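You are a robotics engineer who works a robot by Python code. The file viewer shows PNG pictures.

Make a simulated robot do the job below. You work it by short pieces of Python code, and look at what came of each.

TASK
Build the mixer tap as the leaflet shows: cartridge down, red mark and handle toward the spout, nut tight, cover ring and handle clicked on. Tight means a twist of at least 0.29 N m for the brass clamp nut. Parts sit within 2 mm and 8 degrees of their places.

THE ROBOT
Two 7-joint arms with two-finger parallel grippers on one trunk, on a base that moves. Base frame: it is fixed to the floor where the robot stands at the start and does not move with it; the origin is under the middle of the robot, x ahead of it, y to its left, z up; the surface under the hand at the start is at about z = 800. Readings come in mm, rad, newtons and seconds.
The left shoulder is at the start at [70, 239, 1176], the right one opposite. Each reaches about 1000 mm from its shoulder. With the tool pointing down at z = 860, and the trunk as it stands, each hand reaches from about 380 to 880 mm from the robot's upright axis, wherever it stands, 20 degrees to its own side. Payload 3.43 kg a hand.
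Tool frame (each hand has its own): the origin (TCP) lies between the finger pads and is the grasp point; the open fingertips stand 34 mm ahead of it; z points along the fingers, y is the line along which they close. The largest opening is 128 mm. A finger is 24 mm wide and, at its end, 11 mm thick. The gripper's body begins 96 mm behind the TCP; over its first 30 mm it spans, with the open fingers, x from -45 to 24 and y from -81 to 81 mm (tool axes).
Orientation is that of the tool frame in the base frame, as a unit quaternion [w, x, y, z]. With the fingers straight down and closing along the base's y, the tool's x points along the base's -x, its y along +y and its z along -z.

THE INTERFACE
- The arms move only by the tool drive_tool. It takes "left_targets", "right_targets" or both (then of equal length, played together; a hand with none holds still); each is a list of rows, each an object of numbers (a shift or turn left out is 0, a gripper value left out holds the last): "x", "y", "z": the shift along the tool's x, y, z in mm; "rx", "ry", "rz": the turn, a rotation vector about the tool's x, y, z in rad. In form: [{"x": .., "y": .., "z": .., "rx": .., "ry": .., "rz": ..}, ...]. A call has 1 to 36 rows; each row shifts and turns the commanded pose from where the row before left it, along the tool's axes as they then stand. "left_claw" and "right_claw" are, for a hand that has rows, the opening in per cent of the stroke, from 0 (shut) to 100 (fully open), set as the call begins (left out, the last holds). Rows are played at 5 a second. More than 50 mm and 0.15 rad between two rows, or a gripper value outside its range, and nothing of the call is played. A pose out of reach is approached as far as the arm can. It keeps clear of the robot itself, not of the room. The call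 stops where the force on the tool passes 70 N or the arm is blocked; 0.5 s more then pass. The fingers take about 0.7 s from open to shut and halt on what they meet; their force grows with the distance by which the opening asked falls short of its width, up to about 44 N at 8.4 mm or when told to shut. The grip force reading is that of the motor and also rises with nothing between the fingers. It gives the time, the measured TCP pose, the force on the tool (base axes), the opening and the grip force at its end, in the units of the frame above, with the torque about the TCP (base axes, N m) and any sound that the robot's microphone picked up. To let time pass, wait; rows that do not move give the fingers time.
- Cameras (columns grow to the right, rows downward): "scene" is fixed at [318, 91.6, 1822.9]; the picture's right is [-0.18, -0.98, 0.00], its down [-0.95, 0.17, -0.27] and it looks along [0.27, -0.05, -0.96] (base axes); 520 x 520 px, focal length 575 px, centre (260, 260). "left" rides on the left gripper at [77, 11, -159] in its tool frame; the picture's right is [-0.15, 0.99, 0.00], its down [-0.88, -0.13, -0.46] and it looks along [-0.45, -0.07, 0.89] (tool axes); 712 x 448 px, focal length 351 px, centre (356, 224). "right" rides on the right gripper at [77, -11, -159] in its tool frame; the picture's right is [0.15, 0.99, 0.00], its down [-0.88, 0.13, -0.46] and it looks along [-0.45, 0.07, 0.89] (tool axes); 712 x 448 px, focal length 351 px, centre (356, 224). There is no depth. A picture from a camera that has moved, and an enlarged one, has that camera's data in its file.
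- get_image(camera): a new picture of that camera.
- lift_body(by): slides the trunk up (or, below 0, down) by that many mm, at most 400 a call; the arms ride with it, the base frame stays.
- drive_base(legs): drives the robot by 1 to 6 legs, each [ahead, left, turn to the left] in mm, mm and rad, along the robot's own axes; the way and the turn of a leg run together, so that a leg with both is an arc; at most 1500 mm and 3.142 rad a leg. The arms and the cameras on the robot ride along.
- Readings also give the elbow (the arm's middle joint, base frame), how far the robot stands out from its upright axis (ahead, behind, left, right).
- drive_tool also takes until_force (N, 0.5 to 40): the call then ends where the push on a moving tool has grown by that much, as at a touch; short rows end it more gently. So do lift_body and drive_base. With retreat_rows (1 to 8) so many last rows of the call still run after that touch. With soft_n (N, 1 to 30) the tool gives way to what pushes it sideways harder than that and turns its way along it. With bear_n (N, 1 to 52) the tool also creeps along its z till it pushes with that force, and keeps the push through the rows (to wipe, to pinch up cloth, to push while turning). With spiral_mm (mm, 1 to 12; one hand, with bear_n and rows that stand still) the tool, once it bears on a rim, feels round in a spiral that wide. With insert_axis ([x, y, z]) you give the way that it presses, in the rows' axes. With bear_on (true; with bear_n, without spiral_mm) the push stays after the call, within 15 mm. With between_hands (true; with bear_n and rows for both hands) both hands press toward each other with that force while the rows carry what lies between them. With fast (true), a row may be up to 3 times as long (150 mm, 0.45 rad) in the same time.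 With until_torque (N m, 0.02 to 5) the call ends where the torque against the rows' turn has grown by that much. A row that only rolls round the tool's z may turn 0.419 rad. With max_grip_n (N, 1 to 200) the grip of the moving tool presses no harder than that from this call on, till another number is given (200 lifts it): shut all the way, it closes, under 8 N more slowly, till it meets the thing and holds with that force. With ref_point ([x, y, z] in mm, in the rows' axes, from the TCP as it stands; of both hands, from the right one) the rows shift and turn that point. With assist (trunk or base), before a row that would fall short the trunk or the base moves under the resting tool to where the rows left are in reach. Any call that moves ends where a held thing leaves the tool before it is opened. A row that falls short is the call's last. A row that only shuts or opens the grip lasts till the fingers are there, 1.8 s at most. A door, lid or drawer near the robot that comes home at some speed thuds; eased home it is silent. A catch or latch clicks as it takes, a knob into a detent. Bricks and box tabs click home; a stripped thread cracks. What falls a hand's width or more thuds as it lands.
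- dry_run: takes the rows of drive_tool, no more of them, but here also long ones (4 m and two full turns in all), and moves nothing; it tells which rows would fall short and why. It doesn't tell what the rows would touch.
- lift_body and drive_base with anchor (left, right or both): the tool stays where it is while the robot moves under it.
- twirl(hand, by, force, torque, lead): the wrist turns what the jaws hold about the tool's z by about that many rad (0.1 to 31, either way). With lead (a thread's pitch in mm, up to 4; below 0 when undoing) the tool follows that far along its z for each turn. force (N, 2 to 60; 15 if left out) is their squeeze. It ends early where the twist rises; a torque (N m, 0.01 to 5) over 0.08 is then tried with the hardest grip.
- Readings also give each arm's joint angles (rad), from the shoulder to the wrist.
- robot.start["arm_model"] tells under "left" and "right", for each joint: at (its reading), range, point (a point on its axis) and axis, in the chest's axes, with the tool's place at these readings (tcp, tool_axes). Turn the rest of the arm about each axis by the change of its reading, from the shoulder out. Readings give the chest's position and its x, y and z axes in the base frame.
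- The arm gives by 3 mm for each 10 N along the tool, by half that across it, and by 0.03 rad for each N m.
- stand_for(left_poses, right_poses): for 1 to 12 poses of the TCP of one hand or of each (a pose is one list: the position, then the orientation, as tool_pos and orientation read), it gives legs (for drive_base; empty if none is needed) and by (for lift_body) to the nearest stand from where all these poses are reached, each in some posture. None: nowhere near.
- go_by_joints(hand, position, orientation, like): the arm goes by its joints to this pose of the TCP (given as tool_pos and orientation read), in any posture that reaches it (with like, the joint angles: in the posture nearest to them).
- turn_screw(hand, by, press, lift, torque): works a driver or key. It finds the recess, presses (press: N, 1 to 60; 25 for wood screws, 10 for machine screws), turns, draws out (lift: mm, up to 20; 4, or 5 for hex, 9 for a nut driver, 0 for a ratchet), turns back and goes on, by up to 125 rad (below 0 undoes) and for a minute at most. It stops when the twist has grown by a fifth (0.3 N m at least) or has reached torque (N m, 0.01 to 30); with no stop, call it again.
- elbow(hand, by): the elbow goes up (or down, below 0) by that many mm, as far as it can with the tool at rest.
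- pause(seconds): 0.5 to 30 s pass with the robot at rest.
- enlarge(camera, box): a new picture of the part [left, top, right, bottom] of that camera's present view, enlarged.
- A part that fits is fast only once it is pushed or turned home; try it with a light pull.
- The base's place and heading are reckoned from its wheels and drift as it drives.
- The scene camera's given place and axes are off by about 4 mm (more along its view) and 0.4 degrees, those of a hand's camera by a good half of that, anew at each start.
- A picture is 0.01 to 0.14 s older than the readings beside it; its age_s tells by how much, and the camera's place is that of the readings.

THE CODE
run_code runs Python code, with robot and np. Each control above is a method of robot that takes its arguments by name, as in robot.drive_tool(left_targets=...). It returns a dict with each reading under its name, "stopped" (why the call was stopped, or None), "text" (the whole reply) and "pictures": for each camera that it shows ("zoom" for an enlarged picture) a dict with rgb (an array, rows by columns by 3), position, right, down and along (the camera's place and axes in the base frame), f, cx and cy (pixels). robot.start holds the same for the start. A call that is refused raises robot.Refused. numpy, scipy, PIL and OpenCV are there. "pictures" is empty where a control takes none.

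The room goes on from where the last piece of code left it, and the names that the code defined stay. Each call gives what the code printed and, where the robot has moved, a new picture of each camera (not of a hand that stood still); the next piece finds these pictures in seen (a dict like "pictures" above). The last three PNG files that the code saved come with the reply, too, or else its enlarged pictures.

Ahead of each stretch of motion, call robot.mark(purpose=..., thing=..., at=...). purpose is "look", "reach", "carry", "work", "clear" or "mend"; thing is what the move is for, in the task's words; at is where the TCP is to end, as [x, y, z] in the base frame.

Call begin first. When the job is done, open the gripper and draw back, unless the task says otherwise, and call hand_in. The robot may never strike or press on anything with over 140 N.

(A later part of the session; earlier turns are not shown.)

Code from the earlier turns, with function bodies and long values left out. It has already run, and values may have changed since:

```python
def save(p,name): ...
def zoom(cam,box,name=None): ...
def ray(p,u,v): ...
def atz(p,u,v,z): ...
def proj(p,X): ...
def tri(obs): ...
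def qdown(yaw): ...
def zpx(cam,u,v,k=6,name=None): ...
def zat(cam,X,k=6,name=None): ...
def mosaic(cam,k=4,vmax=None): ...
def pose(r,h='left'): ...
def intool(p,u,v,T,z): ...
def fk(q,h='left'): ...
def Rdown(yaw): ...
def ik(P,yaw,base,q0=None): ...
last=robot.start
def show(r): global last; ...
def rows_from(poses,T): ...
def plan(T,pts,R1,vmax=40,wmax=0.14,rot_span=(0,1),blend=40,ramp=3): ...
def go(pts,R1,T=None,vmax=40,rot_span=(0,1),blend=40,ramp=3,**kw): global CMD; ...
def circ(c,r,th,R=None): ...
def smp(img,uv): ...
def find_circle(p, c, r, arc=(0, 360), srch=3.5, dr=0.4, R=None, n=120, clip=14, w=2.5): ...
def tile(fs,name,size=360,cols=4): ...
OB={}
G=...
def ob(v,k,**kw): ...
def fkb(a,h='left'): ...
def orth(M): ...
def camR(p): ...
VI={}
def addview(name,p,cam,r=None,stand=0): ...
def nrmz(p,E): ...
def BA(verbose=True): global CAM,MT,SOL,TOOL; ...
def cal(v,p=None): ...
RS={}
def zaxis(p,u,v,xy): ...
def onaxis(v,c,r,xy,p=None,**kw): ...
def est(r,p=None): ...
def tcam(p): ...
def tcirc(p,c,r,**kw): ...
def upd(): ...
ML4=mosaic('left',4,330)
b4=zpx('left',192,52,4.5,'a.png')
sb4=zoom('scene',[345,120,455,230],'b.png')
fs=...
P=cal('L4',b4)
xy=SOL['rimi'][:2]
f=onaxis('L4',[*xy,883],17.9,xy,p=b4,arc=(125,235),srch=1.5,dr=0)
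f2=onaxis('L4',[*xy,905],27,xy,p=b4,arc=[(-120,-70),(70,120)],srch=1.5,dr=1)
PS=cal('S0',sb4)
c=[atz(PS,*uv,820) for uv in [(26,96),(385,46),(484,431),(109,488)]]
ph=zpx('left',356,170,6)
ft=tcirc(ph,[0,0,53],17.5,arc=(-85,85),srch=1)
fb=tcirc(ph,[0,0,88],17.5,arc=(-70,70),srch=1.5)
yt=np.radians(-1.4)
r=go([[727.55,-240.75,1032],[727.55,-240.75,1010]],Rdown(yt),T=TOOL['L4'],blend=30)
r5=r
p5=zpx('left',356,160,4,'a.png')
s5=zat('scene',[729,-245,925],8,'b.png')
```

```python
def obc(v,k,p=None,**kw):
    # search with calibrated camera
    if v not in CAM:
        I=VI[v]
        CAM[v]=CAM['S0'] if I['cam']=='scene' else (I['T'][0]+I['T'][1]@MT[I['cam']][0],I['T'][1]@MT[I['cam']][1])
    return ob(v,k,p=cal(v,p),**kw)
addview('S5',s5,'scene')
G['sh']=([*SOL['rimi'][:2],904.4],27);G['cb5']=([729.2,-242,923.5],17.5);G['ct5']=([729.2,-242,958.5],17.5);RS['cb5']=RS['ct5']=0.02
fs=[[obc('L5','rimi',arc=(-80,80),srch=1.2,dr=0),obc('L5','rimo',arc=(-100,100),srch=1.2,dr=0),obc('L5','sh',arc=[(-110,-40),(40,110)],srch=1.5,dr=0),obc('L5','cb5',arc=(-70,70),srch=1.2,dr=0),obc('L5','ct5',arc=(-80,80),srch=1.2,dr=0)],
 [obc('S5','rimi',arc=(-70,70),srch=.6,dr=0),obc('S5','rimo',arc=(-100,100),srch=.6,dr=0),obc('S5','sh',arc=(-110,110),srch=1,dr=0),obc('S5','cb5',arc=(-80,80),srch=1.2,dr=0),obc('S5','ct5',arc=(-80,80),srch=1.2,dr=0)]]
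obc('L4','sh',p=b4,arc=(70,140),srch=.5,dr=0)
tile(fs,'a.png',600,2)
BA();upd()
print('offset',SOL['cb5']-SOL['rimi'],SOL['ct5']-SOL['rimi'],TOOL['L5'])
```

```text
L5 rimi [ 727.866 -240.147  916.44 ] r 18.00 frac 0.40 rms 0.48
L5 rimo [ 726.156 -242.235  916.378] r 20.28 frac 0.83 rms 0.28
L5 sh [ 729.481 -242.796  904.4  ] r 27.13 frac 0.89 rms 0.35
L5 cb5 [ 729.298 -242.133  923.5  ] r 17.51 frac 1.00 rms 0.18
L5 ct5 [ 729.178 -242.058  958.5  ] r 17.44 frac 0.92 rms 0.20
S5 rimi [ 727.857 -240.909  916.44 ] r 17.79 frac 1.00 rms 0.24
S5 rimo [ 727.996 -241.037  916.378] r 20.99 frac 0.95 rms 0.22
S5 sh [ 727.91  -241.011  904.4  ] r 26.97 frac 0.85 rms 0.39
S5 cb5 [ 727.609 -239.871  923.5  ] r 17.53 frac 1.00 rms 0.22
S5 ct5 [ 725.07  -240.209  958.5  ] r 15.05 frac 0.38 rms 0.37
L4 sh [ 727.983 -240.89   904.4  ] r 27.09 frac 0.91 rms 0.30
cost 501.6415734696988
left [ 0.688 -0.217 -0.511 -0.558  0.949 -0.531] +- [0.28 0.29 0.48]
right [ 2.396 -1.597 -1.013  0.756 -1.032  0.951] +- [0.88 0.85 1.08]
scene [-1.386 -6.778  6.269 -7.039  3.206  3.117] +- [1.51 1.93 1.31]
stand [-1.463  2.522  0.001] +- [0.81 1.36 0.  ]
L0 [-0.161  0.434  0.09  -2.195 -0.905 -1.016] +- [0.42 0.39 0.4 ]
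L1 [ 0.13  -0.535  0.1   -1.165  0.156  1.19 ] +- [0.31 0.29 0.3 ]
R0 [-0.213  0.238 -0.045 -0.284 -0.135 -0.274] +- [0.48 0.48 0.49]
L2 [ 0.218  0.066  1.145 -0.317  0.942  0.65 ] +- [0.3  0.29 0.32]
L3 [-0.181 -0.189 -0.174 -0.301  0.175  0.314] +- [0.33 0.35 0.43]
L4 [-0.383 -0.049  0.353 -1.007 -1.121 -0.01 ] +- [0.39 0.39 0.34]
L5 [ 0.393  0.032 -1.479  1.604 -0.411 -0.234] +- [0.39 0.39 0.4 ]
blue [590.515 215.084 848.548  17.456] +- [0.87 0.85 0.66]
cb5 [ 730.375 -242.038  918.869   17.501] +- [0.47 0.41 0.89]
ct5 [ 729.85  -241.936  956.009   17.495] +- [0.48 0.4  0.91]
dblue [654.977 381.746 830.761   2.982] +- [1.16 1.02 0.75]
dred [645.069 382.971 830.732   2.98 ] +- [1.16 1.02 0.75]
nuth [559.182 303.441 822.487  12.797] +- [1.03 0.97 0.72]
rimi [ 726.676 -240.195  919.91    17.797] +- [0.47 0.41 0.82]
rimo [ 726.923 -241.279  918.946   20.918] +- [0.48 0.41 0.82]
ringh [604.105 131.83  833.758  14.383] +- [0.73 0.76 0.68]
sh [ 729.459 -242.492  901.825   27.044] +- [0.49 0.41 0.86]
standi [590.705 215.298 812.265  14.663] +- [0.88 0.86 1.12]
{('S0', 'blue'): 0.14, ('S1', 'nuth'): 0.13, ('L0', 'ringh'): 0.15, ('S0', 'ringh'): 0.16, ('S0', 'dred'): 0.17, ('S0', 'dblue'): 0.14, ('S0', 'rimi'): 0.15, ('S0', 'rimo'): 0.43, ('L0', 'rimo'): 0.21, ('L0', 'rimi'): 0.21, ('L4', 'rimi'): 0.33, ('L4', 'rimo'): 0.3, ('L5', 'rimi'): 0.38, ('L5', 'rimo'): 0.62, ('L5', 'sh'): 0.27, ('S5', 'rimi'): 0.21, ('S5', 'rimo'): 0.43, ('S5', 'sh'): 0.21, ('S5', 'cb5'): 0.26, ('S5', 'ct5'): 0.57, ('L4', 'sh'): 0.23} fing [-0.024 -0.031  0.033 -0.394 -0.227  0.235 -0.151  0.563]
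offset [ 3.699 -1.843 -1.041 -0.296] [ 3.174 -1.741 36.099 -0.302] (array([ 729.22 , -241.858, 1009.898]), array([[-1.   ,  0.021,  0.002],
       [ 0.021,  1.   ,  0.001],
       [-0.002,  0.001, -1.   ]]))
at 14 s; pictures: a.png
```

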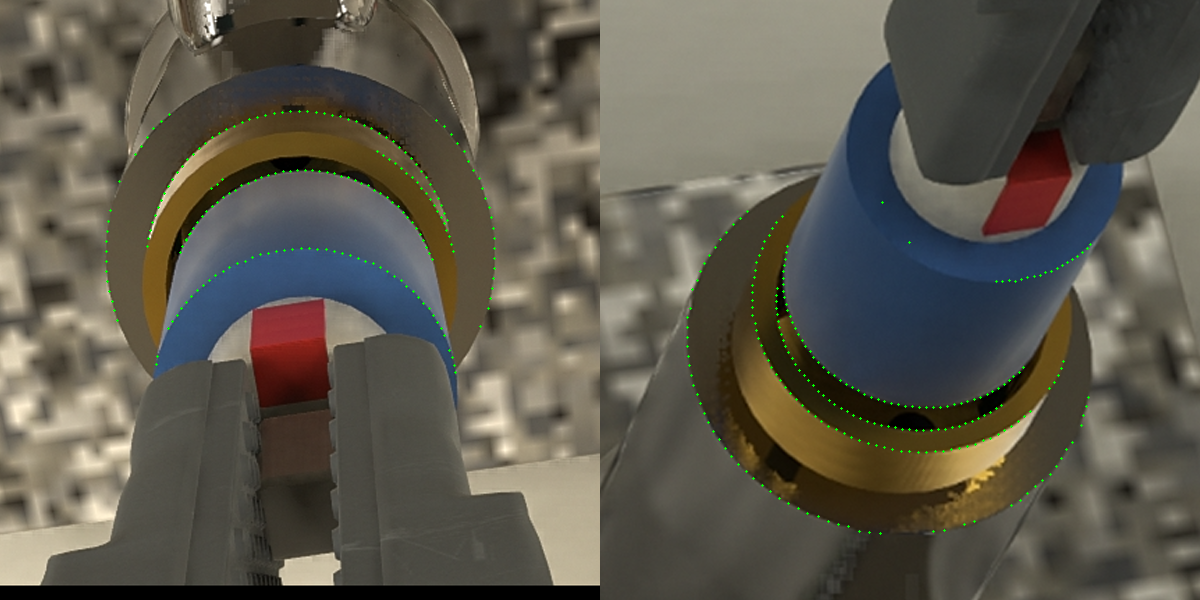

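```python
import inspect
for k in [('L5','rimi'),('L5','rimo'),('S5','ct5')]: del OB[k]
G['rimi']=([728,-241,916.4],17.9);G['rimo']=([728,-241,916.4],21);G['cb5']=([729.2,-242,923.5],17.5);G['ct5']=([729.2,-242,958.5],17.5)
BA.__code__=BA.__code__.replace(co_consts=tuple(0.9 if (isinstance(c,float) and c==0.5) else (0.0016 if (isinstance(c,float) and c==0.0012) else c) for c in BA.__code__.co_consts))
BA(False);upd()
c=SOL['sh'][:3]+[0,0,12]
fs=[[obc('L5','rimi',c=c,r=17.9,arc=(-80,80),srch=.8,dr=0),obc('L5','rimo',c=c,r=21,arc=(-100,100),srch=.8,dr=0),OB['L5','sh']],
 [obc('S5','ct5',c=SOL['cb5'][:3]+[0,0,35],arc=(-130,100),srch=1.2,dr=0)]]
tile(fs,'a.png',600,2)
BA();upd()
print('offset',SOL['cb5']-SOL['rimi'],SOL['ct5']-SOL['rimi'],TOOL['L5'])
```

```text
L5 rimi [ 728.563 -241.841  917.057] r 17.92 frac 0.87 rms 0.24
L5 rimo [ 728.477 -241.854  917.057] r 20.97 frac 0.94 rms 0.22
S5 ct5 [ 728.686 -240.958  957.579] r 17.49 frac 0.88 rms 0.23
cost 51.05256316315175
left [ 0.302 -0.253 -0.511 -0.843  2.085 -0.226] +- [0.31 0.32 0.5 ]
right [ 1.155 -1.407 -0.952  1.27  -0.147  1.432] +- [1.05 1.02 1.28]
scene [0.667 0.975 5.111 0.566 1.182 3.375] +- [1.64 1.99 1.59]
stand [-1.146  2.749  0.002] +- [1.08 1.73 0.  ]
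L0 [-0.3    0.274  0.129 -0.914 -0.506 -0.812] +- [0.65 0.6  0.61]
L1 [ 0.401 -0.497  0.036 -0.569 -0.355  1.164] +- [0.51 0.47 0.46]
R0 [-0.562  0.338 -0.12  -0.096 -0.033 -0.382] +- [0.82 0.81 0.84]
L2 [0.476 0.112 0.966 0.407 0.599 0.632] +- [0.5  0.48 0.49]
L3 [ 0.022 -0.115 -0.198 -0.13  -0.076  0.368] +- [0.54 0.56 0.67]
L4 [ 0.652 -0.971 -0.085  0.248  0.137  0.182] +- [0.67 0.66 0.49]
L5 [-0.626  0.909 -0.594  0.06   0.537 -0.006] +- [0.67 0.66 0.59]
blue [591.064 215.743 847.726  17.504] +- [1.14 1.13 0.9 ]
cb5 [ 728.685 -241.228  922.658   17.503] +- [0.72 0.67 0.99]
ct5 [ 728.821 -241.182  957.157   17.5  ] +- [0.72 0.67 0.98]
dblue [655.643 382.783 830.098   2.989] +- [1.46 1.38 1.02]
dred [645.707 383.998 830.086   2.988] +- [1.46 1.38 1.02]
nuth [559.621 304.267 821.814  12.83 ] +- [1.31 1.28 0.98]
rimi [ 728.508 -241.859  916.924   17.877] +- [0.73 0.68 0.93]
rimo [ 728.518 -241.885  916.874   20.988] +- [0.73 0.68 0.93]
ringh [604.706 132.292 832.75   14.428] +- [1.   1.01 0.91]
sh [ 728.411 -241.818  905.122   26.985] +- [0.74 0.68 0.98]
standi [591.207 215.843 812.061  14.677] +- [1.15 1.13 1.38]
{('S0', 'ringh'): 0.18, ('S0', 'dred'): 0.15} fing [ 0.096 -0.04   0.152 -0.4   -0.096  0.208 -0.028  0.526]
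offset [ 0.176  0.632  5.734 -0.374] [ 0.312  0.678 40.233 -0.376] (array([ 728.201, -240.981, 1010.783]), array([[-1.   ,  0.021,  0.001],
       [ 0.021,  1.   , -0.   ],
       [-0.001, -0.   , -1.   ]]))
at 14 s; pictures: a.png
```

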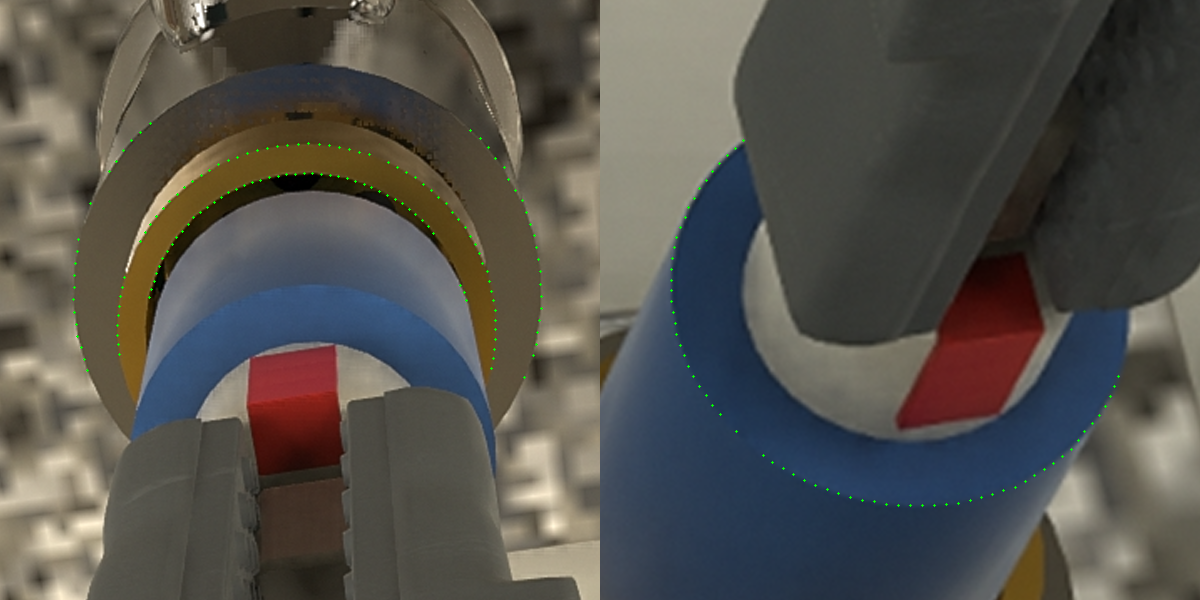

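```python
def rel(ds,**kw):
    R=pose(last)[1];rows=[]
    for d in ds:
        t=R.T@np.array(d[:3],float);rows.append(dict(x=float(t[0]),y=float(t[1]),z=float(t[2]),rz=float(d[3]) if len(d)>3 else 0.))
    r=robot.drive_tool(left_targets=rows,**kw);show(r);return r
r=rel([[-0.18,-0.63,-2]]+[[0,0,-3]]*2+[[0,0,-4.5]]*6+[[0,0,-2]]*4,until_force=6)
r6=r
p6=zpx('left',356,160,4,'a.png');addview('L6',p6,'left',r6,stand=1)
s6=zat('scene',[729,-245,925],8,'b.png')
```

```text
t 17.3 pos [ 727.7 -240.3  972. ] yaw -1.26 zaxis [ 0.002 -0.002 -1.   ] F [-0.2, 0.3, -0.7] T [-0.07, 0.01, 0.02] gap 7.9 grip 43.9 stopped stopped in row 13 (left hand): the force on the tool changed by as much as was asked; the commanded pose now lies on the row's line, as far along as the tool got
  > left joints allow a turn about the tool's z of: [1.047, -4.887]
  > stopped in row 13 (left hand): the force on the tool changed by as much as was asked; the commanded pose now lies on the row's line, as far along as the tool got
L6 cam-derived [ 729.216 -240.594  972.353] read [ 727.7 -240.3  972. ] zaxis [   1.544   -2.698 -999.995] yaw -1.10
at 17 s; pictures: scene, left, a.png, b.png
```

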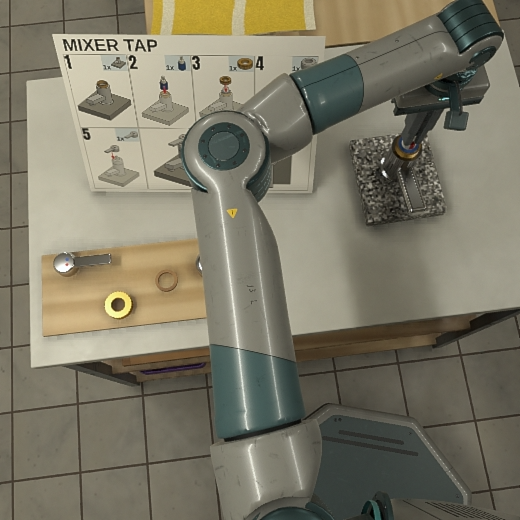

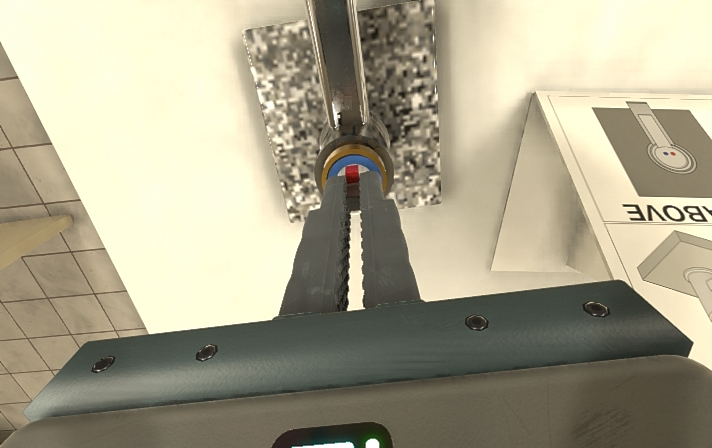

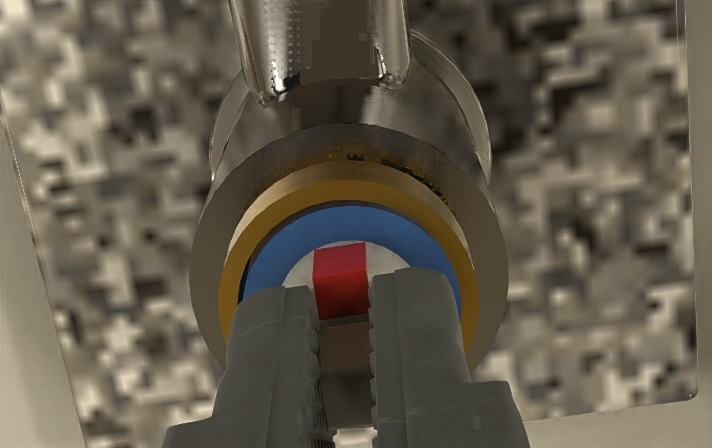

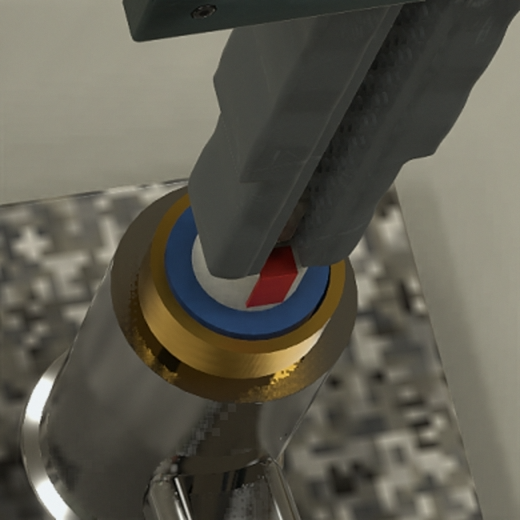

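```python
robot.mark(purpose='work',thing='cartridge',at=[728,-241.5,971])
r=robot.drive_tool(left_targets=[{}]*3,bear_n=10);show(r)
del VI['L6']
r6=r
p6=zpx('left',356,160,4);addview('L6',p6,'left',r6,stand=1)
s6=zat('scene',[729,-245,925],8);addview('S6',s6,'scene')
G['ct6']=(list(SOL['rimi'][:3]+[0,0,1.3]),17.5);RS['ct6']=.02
f=obc('L6','sh',arc=[(-110,-30),(30,110)],srch=2.5,dr=0);d=f['c']-G['sh'][0]
fs=[[f,obc('L6','rimo',c=G['rimo'][0]+d,arc=(-100,100),srch=.4,dr=0),obc('L6','ct6',c=G['ct6'][0]+d,arc=(-80,80),srch=.4,dr=0)],[obc('S6','ct6',arc=(-90,90),srch=.4,dr=0)]]
tile(fs,'a.png',600,2)
BA(False);upd();print(SOL['ct6']-SOL['rimo'],SOL['rimo'],TOOL['L6'][0])
```

```text
t 18.0 pos [ 727.4 -240.3  971.9] yaw -1.26 zaxis [ 0.004 -0.002 -1.   ] F [0.3, 0.0, 9.4] T [0.04, -0.01, -0.08] gap 7.9 grip 44.0 stopped None
  > left joints allow a turn about the tool's z of: [1.047, -4.887]
L6 cam-derived [ 727.791 -241.352  973.283] read [ 727.4 -240.3  971.9] zaxis [   3.266   -2.531 -999.991] yaw -1.08
L6 sh [ 728.325 -241.653  905.122] r 26.98 frac 0.88 rms 0.38
L6 rimo [ 728.398 -241.683  916.874] r 21.01 frac 0.97 rms 0.23
L6 ct6 [ 728.705 -241.145  918.224] r 17.69 frac 0.91 rms 0.28
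S6 ct6 [ 728.859 -241.606  918.224] r 17.62 frac 0.80 rms 0.27
[-0.122  0.624  2.218 -3.461] [ 728.366 -241.777  917.188   20.965] [ 727.682 -240.935  972.567]
at 18 s; pictures: scene, a.png
```

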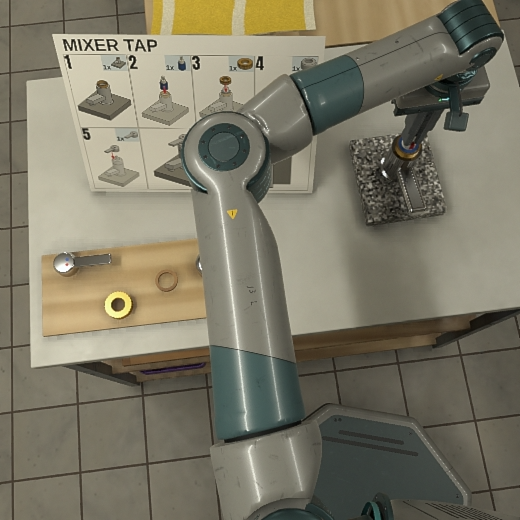

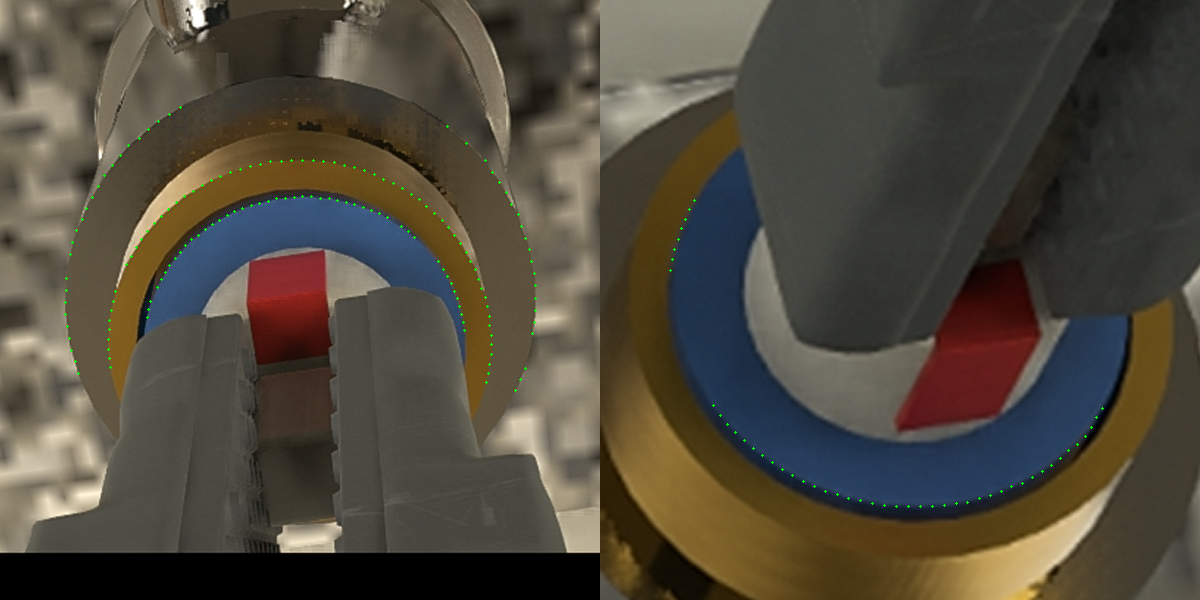

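```python
def avg(n=3):
    F=[];T=[]
    for i in range(n):
        r=robot.pause(seconds=0.5);F.append(r['left_ft_force']);T.append(r['left_wrist_torque'])
    print(np.array(F),np.array(T),r['left_tool_pos']);return r
r=avg(2)
print(r['text'])
s6b=zat('scene',[731,-245,917],14,'a.png')
p6b=zpx('left',356,160,7,'b.png')
```

```text
[[ 0.3 -0.1  9.5]
 [-1.6  0.   9.9]] [[0.05 0.05 0.07]
 [0.05 0.04 0.07]] [727.4, -240.4, 971.9]
clock: 19.0
left_tool_pos: [727.4, -240.4, 971.9]
left_orientation: [0.001, 0.013, 1.0, 0.0]
left_ft_force: [-1.6, 0.0, 9.9]
left_mean force: [-0.87, -0.62, 9.7]
left_wrist_torque: [0.05, 0.04, 0.07]
left_finger_gap: 7.9
left_grasp_force: 44.4
left_joint angles: [1.613, 0.403, -1.531, 1.393, -1.548, 1.63, -1.831]
left_elbow: [612.8, 80.5, 1189.9]
right_tool_pos: [445.1, -440.6, 1092.1]
right_orientation: [-0.001, 0.173, 0.985, 0.0]
right_ft_force: [0.3, -0.3, 0.4]
right_mean force: [0.0, -0.17, -0.01]
right_wrist_torque: [0.0, -0.02, 0.0]
right_finger_gap: 127.9
right_grasp_force: 0.1
right_joint angles: [1.623, 0.653, -1.161, 2.066, -1.312, 1.936, -1.669]
right_elbow: [280.2, -707.0, 1201.2]
trunk travel left (down, up): [-650.0, 290.0]
robot x, y, heading: [39.5, -114.5, -0.345]
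stands out: [746.0, 299.0, 451.0, 556.0]
chest position: [40.9, -115.6, 1168.0]
chest axes: [[0.9406, -0.3396, -0.0036], [0.3396, 0.9406, 0.0006], [0.0031, -0.0018, 1.0]]
at 19 s; pictures: scene, a.png, b.png
```

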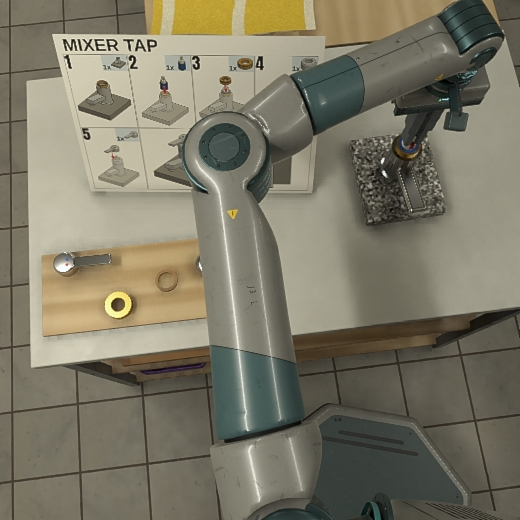

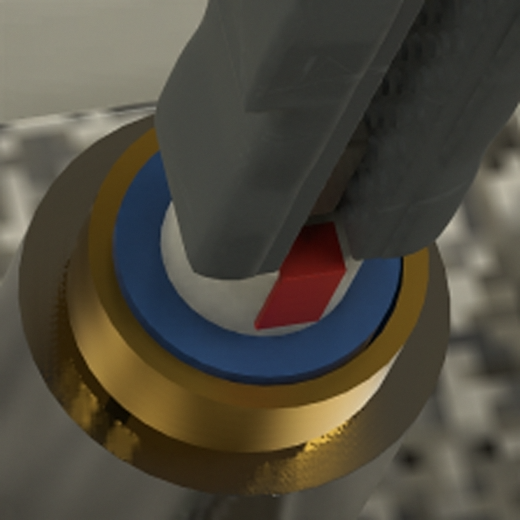

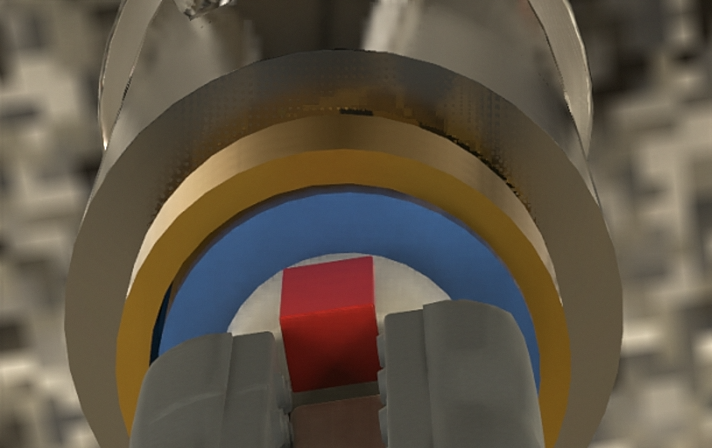

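```python
r=robot.drive_tool(left_targets=[dict(y=-0.6)]+[dict(rz=0.025)]*5,bear_n=10,until_torque=0.15);show(r)
def seat():
    p=zpx('left',356,160,4,'a.png');s=zat('scene',[731,-245,917],14,'b.png')
    a=tcirc(p,[-.4,-.5,55.3],21,arc=(-100,100),srch=.8,dr=0);b=tcirc(p,[-.4,-.2,53.1],17.5,arc=(-80,80),srch=.3,dr=0)
    c=find_circle(cal('S0',s),SOL['ct6'][:3],17.5,arc=(-90,110),srch=.8,dr=0);print('scene',c['c']-SOL['rimo'][:3],c['r'],c['frac'])
seat()
```

```text
t 21.1 pos [ 727.7 -240.5  971.9] yaw -7.45 zaxis [ 0.002 -0.002 -1.   ] F [-0.1, -1.1, 1.0] T [-0.04, -0.03, 0.1] gap 7.9 grip 44.0 stopped stopped in row 6 (left hand): the torque grew by the amount asked; the commanded pose is now the measured one
  > left joints allow a turn about the tool's z of: [1.047, -4.887]
  > stopped in row 6 (left hand): the torque grew by the amount asked; the commanded pose is now the measured one
tool frame: at given z [-0.342 -0.509 55.3  ] r 20.969 frac 0.95 rms 0.25 by size [-0.456 -0.527 55.615]
tool frame: at given z [-0.461 -0.088 53.1  ] r 17.570 frac 0.91 rms 0.27 by size [-0.154 -0.042 52.261]
scene [0.071 0.405 2.218] 17.544235973392432 0.8484848484848485
at 21 s; pictures: scene, left, a.png, b.png
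```

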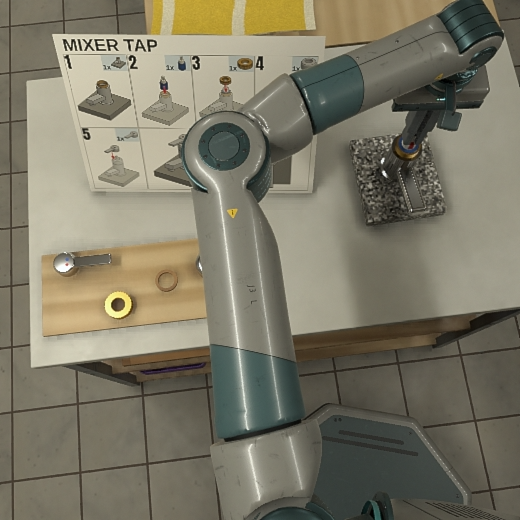

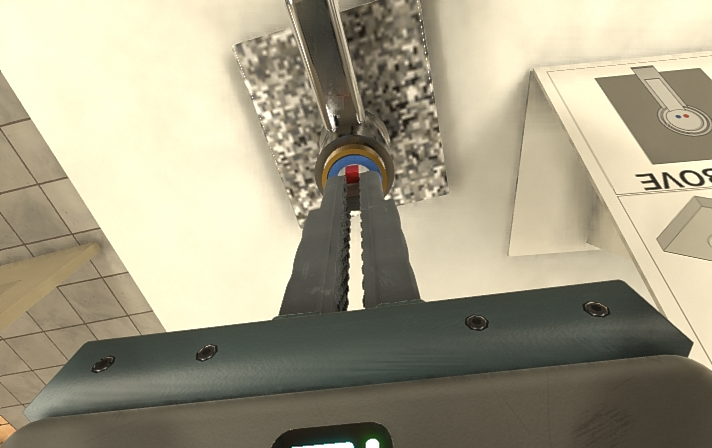

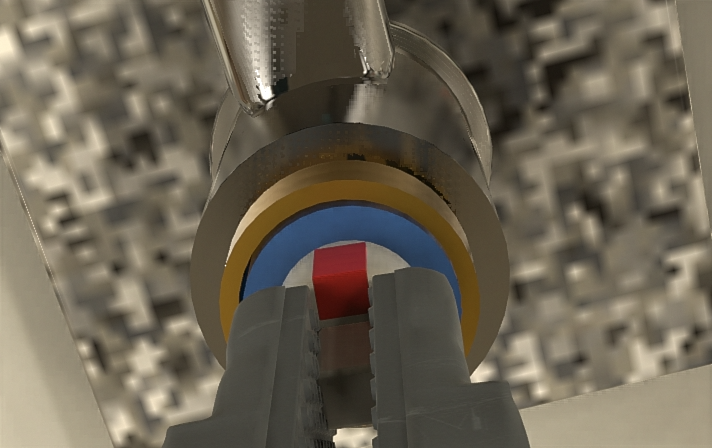

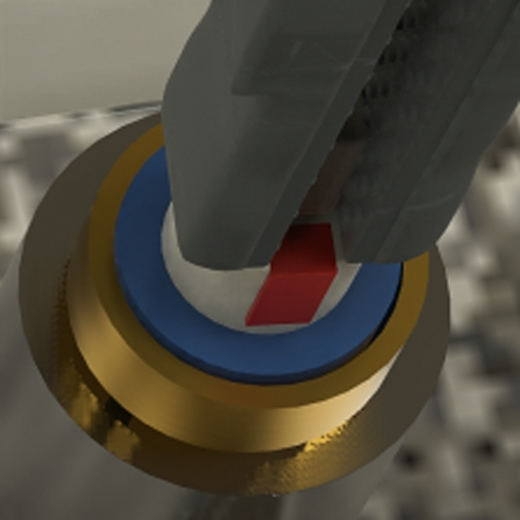

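```python
r=robot.drive_tool(left_targets=[dict(rz=-0.053)]*2+[{}],bear_n=8);show(r)
seat()
robot.mark(purpose='clear',thing='cartridge',at=[728,-241,1020])
r=robot.drive_tool(left_targets=[dict(z=-2),{}],left_claw=55);show(r)
p7=zpx('left',356,175,4,'a.png');s7=zat('scene',[731,-245,917],14,'b.png');r7=r
a=tcirc(p7,[-.4,-.5,55.3],21,arc=(-130,130),srch=1.5,dr=0);b=tcirc(p7,a['c']+[0.3,0.2,-2],17.5,arc=(-120,120),srch=.6,dr=0)
tile([[a,b]],'c.png',600,1)
```

```text
t 22.0 pos [ 727.8 -240.5  971.9] yaw -1.95 zaxis [ 0.002  0.002 -1.   ] F [0.8, 0.8, 8.7] T [0.06, 0.03, -0.06] gap 7.9 grip 43.9 stopped None
  > left joints allow a turn about the tool's z of: [1.047, -4.887]
tool frame: at given z [-0.066 -0.559 55.3  ] r 20.960 frac 0.97 rms 0.19 by size [-0.215 -0.583 55.713]
tool frame: at given z [-0.448 -0.089 53.1  ] r 17.557 frac 0.96 rms 0.22 by size [-0.195 -0.05  52.408]
scene [0.275 0.486 2.218] 17.531142830596895 0.8333333333333334
t 23.6 pos [ 728.8 -240.5  970.2] yaw -1.95 zaxis [ 0.     0.002 -1.   ] F [0.4, -0.9, 0.5] T [-0.01, 0.0, -0.01] gap 70.4 grip 0.0 stopped None
  > left joints allow a turn about the tool's z of: [1.047, -4.887]
tool frame: at given z [-0.578 -0.907 55.3  ] r 21.190 frac 1.00 rms 0.22 by size [ 0.118 -0.795 53.384]
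tool frame: at given z [-1.026 -0.478 53.3  ] r 17.725 frac 0.91 rms 0.28 by size [-0.034 -0.324 50.609]
at 24 s; pictures: scene, left, a.png, b.png, c.png
```

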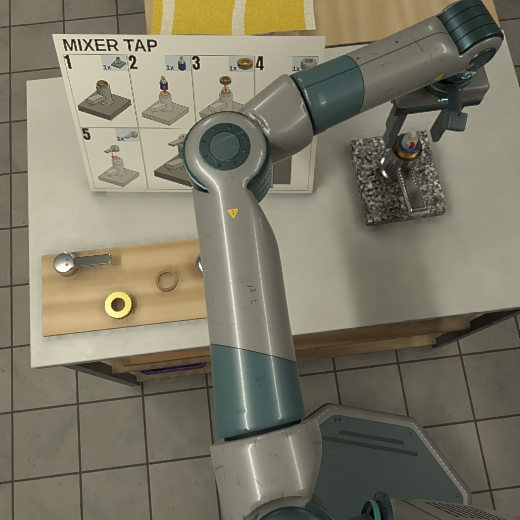

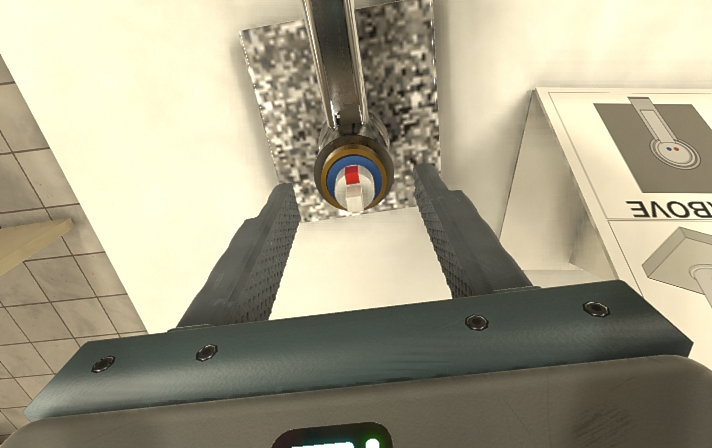

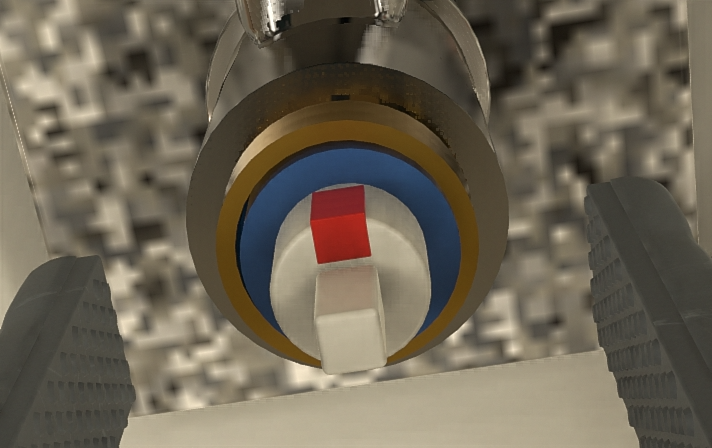

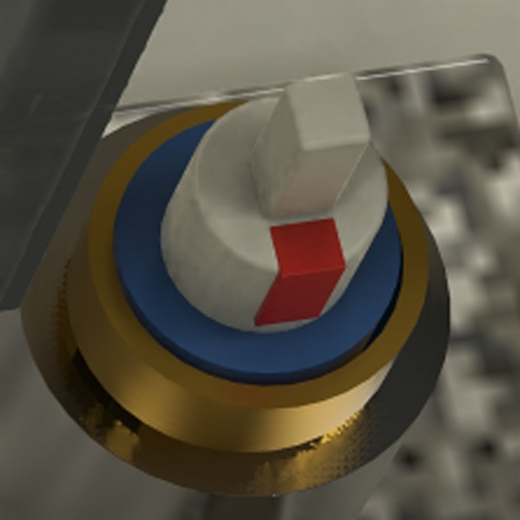

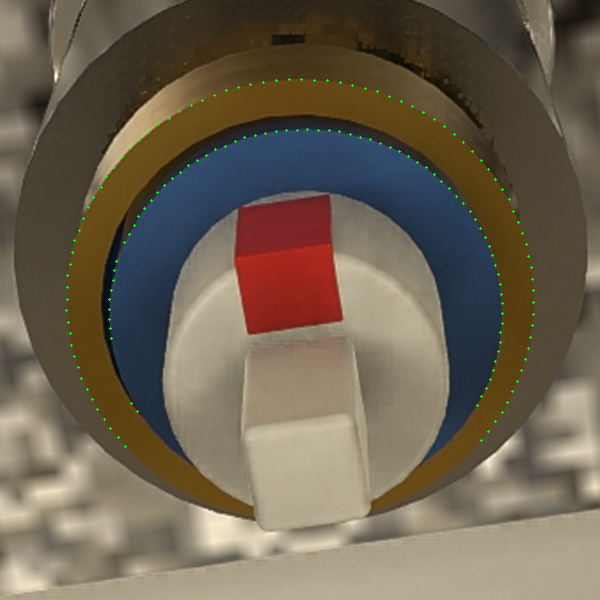

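```python
addview('L7',p7,'left',r7,stand=1)
f=obc('L7','sh',arc=[(-120,-30),(30,120)],srch=2.5,dr=0);d=f['c']-G['sh'][0];obc('L7','rimo',c=G['rimo'][0]+d,arc=(-130,130),srch=.4,dr=0)
BA(False);upd()
n=SOL['nuth'];print(n,TOOL['L7'][0])
pts=[[728,-241,1025],[n[0],n[1],905],[n[0],n[1],851]]
yn=np.radians(130)
print(robot.dry_run(left_targets=plan(TOOL['L7'],pts,Rdown(yn),rot_span=(.03,.96)))['text'])
robot.mark(purpose='reach',thing='brass clamp nut',at=[n[0],n[1],846])
r=go(pts,Rdown(yn),T=TOOL['L7'],rot_span=(.03,.96));r8=r
ML8=mosaic('left',4,330);addview('L8',ML8,'left',r8,stand=1)
p8=zpx('left',356,190,3,'a.png')
lf=zoom('scene',[205,70,250,115],'b.png')
```

```text
L7 cam-derived [ 728.085 -240.062  971.46 ] read [ 728.8 -240.5  970.2] zaxis [   2.476    2.153 -999.995] yaw -1.87
L7 sh [ 728.412 -240.956  905.383] r 27.02 frac 0.87 rms 0.31
L7 rimo [ 728.477 -240.97   917.188] r 21.03 frac 1.00 rms 0.21
[559.66  304.027 822.084  12.819] [ 728.511 -240.901  970.398]
every row is in reach
20 rows
t 28.1 pos [557.  305.9 856.2] yaw 130.46 zaxis [ 0.019  0.013 -1.   ] F [-2.7, 1.3, 22.3] T [0.57, -0.51, 0.05] gap 70.4 grip 0.0 stopped None
  > left joints allow a turn about the tool's z of: [2.793, -3.142]
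L8 cam-derived [556.71  305.047 857.249] read [557.  305.9 856.2] zaxis [  20.641   16.014 -999.659] yaw 130.58
at 28 s; pictures: scene, left, a.png, b.png
```

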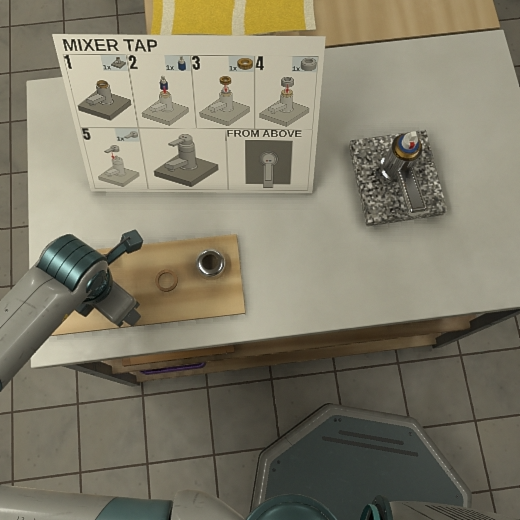

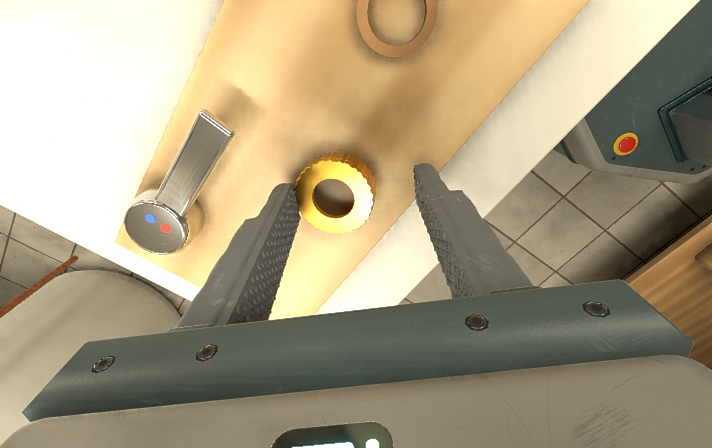

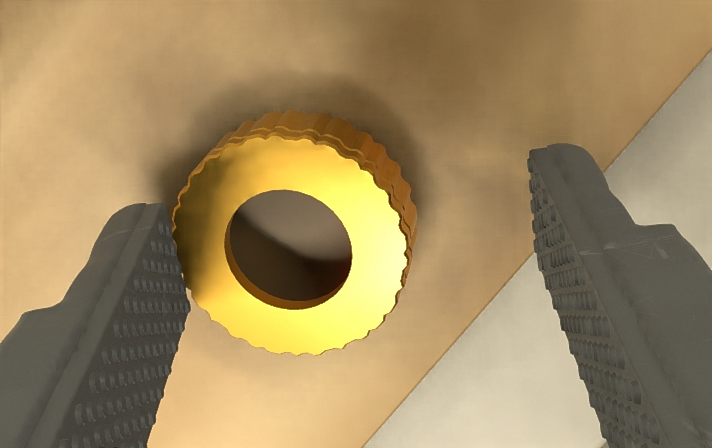

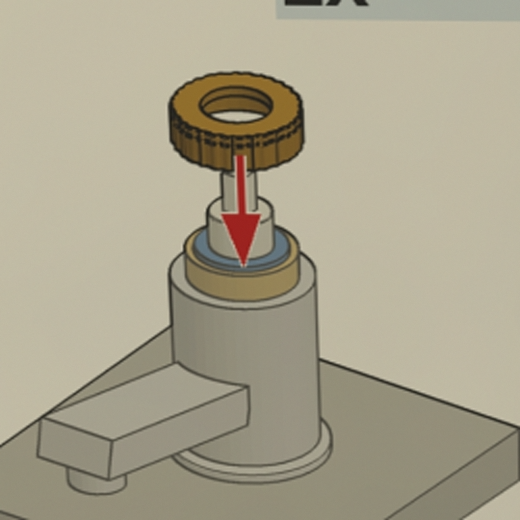

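```python
I=VI['L8'];CAM['L8']=(I['T'][0]+I['T'][1]@MT['left'][0],I['T'][1]@MT['left'][1])
P=cal('L8')
print('nut',atz(P,333*4,198*4,822),SOL['nuth']);print('red',atz(P,166*4,228.5*4,830.2),SOL['dred']);print('stand',atz(P,397*4,14*4,812.2),SOL['standi'])
print(intool(P,333*4,198*4,I['T'],35))
print(r8['text'])
zoom('scene',[40,230,250,345],'a.png');
```

```text
nut [566.777 316.165 822.   ] [559.66  304.027 822.084  12.819]
red [643.149 384.943 830.2  ] [645.675 383.709 830.35    2.986]
stand [588.755 217.541 812.2  ] [591.225 215.674 812.362  14.665]
[ -1.704 -13.603  35.   ]
clock: 28.1
left_tool_pos: [557.0, 305.9, 856.2]
left_orientation: [-0.01, 0.908, -0.419, 0.006]
left_ft_force: [-2.7, 1.3, 22.3]
left_wrist_torque: [0.57, -0.51, 0.05]
left_finger_gap: 70.4
left_grasp_force: 0.0
left_joint angles: [1.447, 1.738, -1.702, 2.138, -1.714, 1.34, -0.101]
left_elbow: [294.6, 505.5, 1171.7]
right_tool_pos: [443.1, -440.8, 1091.4]
right_orientation: [0.0, 0.173, 0.985, 0.0]
right_ft_force: [0.3, 0.1, 0.5]
right_wrist_torque: [0.01, 0.0, 0.01]
right_finger_gap: 127.9
right_grasp_force: 0.0
right_joint angles: [1.618, 0.651, -1.161, 2.063, -1.318, 1.936, -1.674]
right_elbow: [281.1, -706.1, 1200.5]
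left joints allow a turn about the tool's z of: [2.793, -3.142]
trunk travel left (down, up): [-650.0, 290.0]
robot x, y, heading: [39.4, -114.5, -0.343]
stands out: [538.0, 299.0, 736.0, 556.0]
chest position: [38.5, -114.3, 1170.1]
chest axes: [[0.9407, -0.3393, -0.0009], [0.3393, 0.9407, 0.001], [0.0005, -0.0013, 1.0]]
at 28 s; pictures: a.png
```

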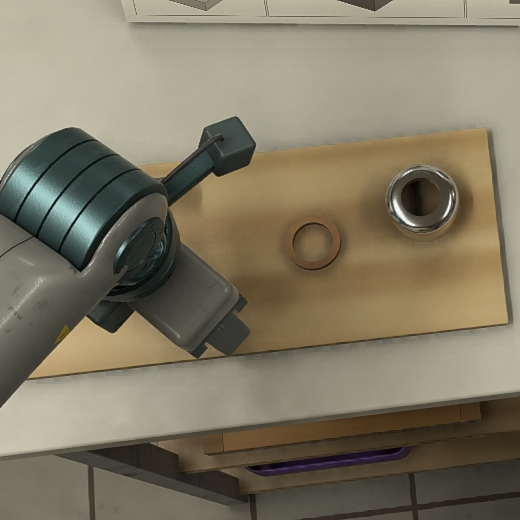

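```python
del VI['L8']
robot.mark(purpose='mend',thing='brass clamp nut',at=[567,316,862])
r=rel([[0,0,6],[0,0,6],[4,5.5,0],[4,5.5,0]]);r8=r
ML8=mosaic('left',4,330);addview('L8',ML8,'left',r8,stand=1);CAM.pop('L8')
p8=zpx('left',356,190,3,'a.png')
G['nut2']=([567,316,822],12.82)
fs=[obc('L8','nut2',srch=4),[obc('L8','dred',n=40),obc('L8','dblue',n=40)],obc('L8','standi',arc=(100,260),dr=0)]
tile(fs,'b.png',400,3)
BA();upd();print(TOOL['L8'])
```

```text
t 30.5 pos [564.9 314.7 859.3] yaw 130.20 zaxis [ 0.001  0.002 -1.   ] F [-0.3, 0.3, 0.2] T [0.03, -0.01, 0.01] gap 70.4 grip 0.0 stopped None
  > left joints allow a turn about the tool's z of: [2.793, -3.142]
L8 cam-derived [564.12  315.329 858.666] read [564.9 314.7 859.3] zaxis [    0.407    -0.269 -1000.   ] yaw 130.22
L8 nut2 [566.941 314.871 822.   ] r 12.85 frac 1.00 rms 0.16
L8 dred [644.878 385.183 830.35 ] r 3.02 frac 0.85 rms 0.23
L8 dblue [654.801 383.995 830.363] r 2.98 frac 1.00 rms 0.18
L8 standi [590.677 217.381 812.362] r 14.81 frac 0.43 rms 0.29
cost 61.01154296038992
left [ 0.342 -0.25  -0.584 -0.753  2.029 -0.44 ] +- [0.29 0.31 0.49]
right [ 1.013 -1.411 -1.149  1.158 -0.188  1.287] +- [1.   0.98 1.25]
scene [0.845 0.887 4.575 0.525 1.104 3.243] +- [1.62 1.96 1.18]
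stand [-1.489  3.141  0.002] +- [0.75 1.12 0.  ]
L0 [-0.39   0.321  0.325 -0.979 -0.633 -0.889] +- [0.63 0.58 0.57]
L1 [ 0.427 -0.487  0.095 -0.609 -0.334  1.122] +- [0.5  0.47 0.4 ]
R0 [-0.568  0.285 -0.098 -0.089 -0.057 -0.347] +- [0.81 0.8  0.84]
L2 [0.51  0.12  1.    0.352 0.624 0.59 ] +- [0.49 0.47 0.4 ]
L3 [ 0.048 -0.102 -0.092 -0.107 -0.107  0.446] +- [0.53 0.55 0.65]
L4 [ 0.456 -0.51   0.015  0.352  0.153  0.453] +- [0.46 0.47 0.42]
L5 [-0.748  1.347 -0.559 -0.074  0.512 -0.006] +- [0.47 0.46 0.49]
L6 [ 0.014  0.235  0.005 -0.005  0.083  0.002] +- [0.46 0.45 0.47]
L7 [ 0.017 -0.486 -0.502  0.056  0.108 -0.001] +- [0.46 0.45 0.46]
L8 [ 0.295 -0.659 -0.068 -0.13  -0.013 -0.074] +- [0.72 0.69 0.54]
blue [590.664 216.328 847.701  17.514] +- [0.62 0.66 0.76]
cb5 [ 728.499 -240.773  922.836   17.504] +- [0.52 0.46 0.84]
ct5 [ 728.621 -240.715  957.371   17.499] +- [0.53 0.46 0.86]
ct6 [ 728.187 -240.794  919.284   17.514] +- [0.52 0.46 0.84]
dblue [655.204 383.501 830.051   2.99 ] +- [0.79 0.85 0.86]
dred [645.265 384.706 830.04    2.997] +- [0.79 0.85 0.86]
nut2 [567.723 313.332 824.394  12.695] +- [ 7.8  13.41 39.55]
nuth [559.167 304.889 821.757  12.837] +- [0.71 0.75 0.83]
rimi [ 728.319 -241.401  917.11    17.877] +- [0.53 0.47 0.78]
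rimo [ 728.321 -241.417  917.069   20.991] +- [0.53 0.46 0.78]
ringh [604.356 132.834 832.731  14.436] +- [0.55 0.59 0.77]
sh [ 728.269 -241.386  905.212   26.984] +- [0.53 0.47 0.81]
standi [590.831 216.455 811.902  14.694] +- [0.64 0.64 1.05]
{('S0', 'ringh'): 0.17, ('S0', 'dred'): 0.15} fing [ 0.097 -0.031  0.146 -0.397 -0.139  0.249 -0.074  0.561]
(array([564.805, 314.356, 858.915]), array([[ 0.646, -0.764,  0.001],
       [-0.764, -0.646,  0.   ],
       [ 0.   , -0.001, -1.   ]]))
at 30 s; pictures: scene, left, a.png, b.png
```

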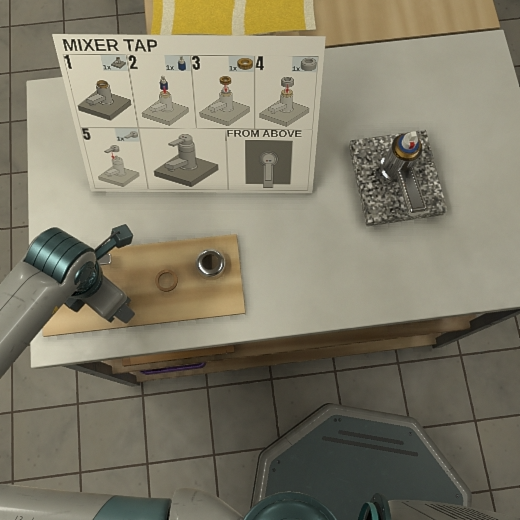

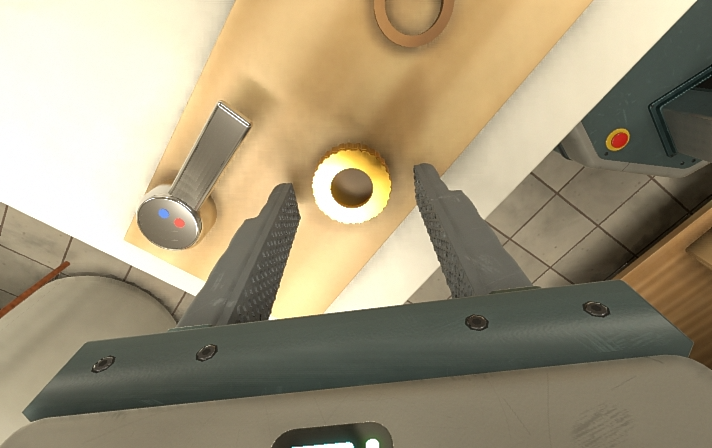

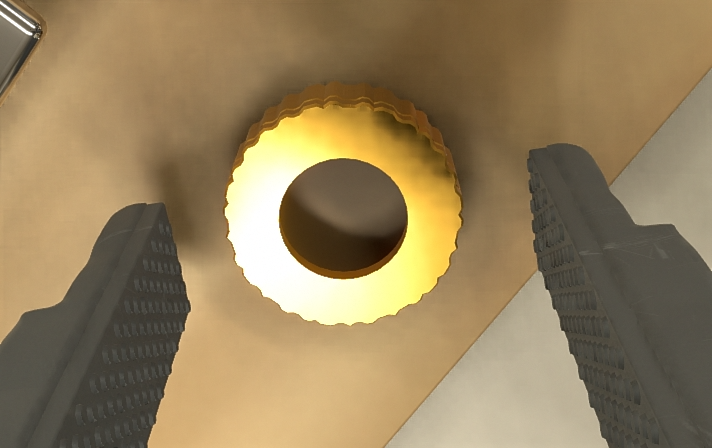

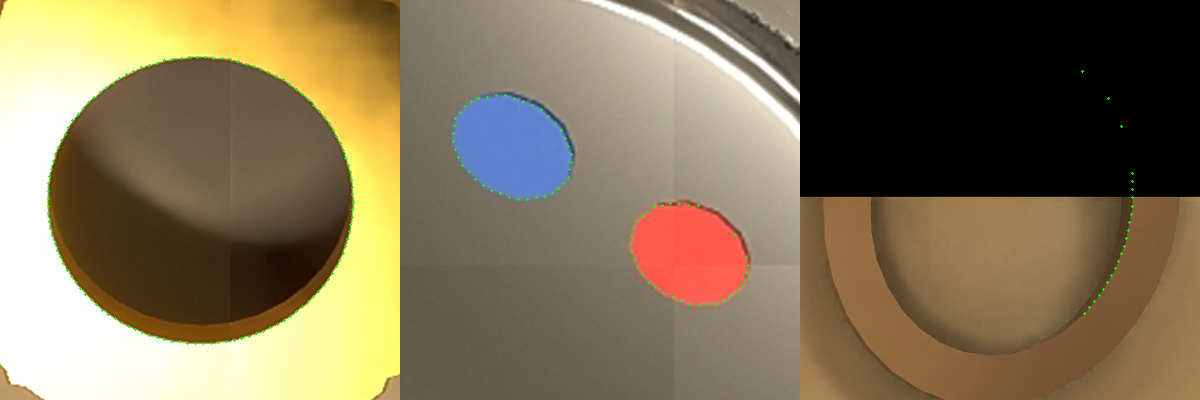

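```python
del OB['L8','standi'];del OB['L8','nut2']
BA(False);upd()
f=tcirc(p8,[1,-2,37.2],12.83,srch=2,dr=0)
P=tcam(p8);xy=f['c'][:2]
for uv in [(225,220),(462,210),(345,325),(335,104)]: print(np.linalg.norm(atz(P,*uv,37.2)[:2]-xy))
for z in (48,50,52,54): print(z,[np.linalg.norm(atz(P,*uv,z)[:2]-xy).round(2) for uv in [(332,82),(352,81),(313,85)]])
for z in (40,41,42): print(z,np.linalg.norm(atz(P,345,271.5,z)[:2]-xy).round(2))
print('board',tri([(cal('L8'),124.5*4,240*4),(cal('S1'),41.5*4,256*4)]),tri([(cal('L4'),1424+349,896+80),(cal('S1'),238*4,235*4)]))
```

```text
tool frame: at given z [ 1.63  -1.723 37.2  ] r 12.847 frac 1.00 rms 0.17 by size [ 1.732 -1.705 36.937]
23.577072197547263
23.619546753446738
23.372022958853602
23.570334141504805
48 [np.float64(25.1), np.float64(25.25), np.float64(25.13)]
50 [np.float64(24.6), np.float64(24.76), np.float64(24.65)]
52 [np.float64(24.11), np.float64(24.26), np.float64(24.18)]
54 [np.float64(23.61), np.float64(23.76), np.float64(23.71)]
40 12.37
41 12.82
42 13.27
board (array([679.109, 437.09 , 803.633]), array([0.076, 0.076])) (array([656.051,  74.699, 801.914]), array([0.21, 0.21]))
at 30 s; pictures: none, as the robot has not moved
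```

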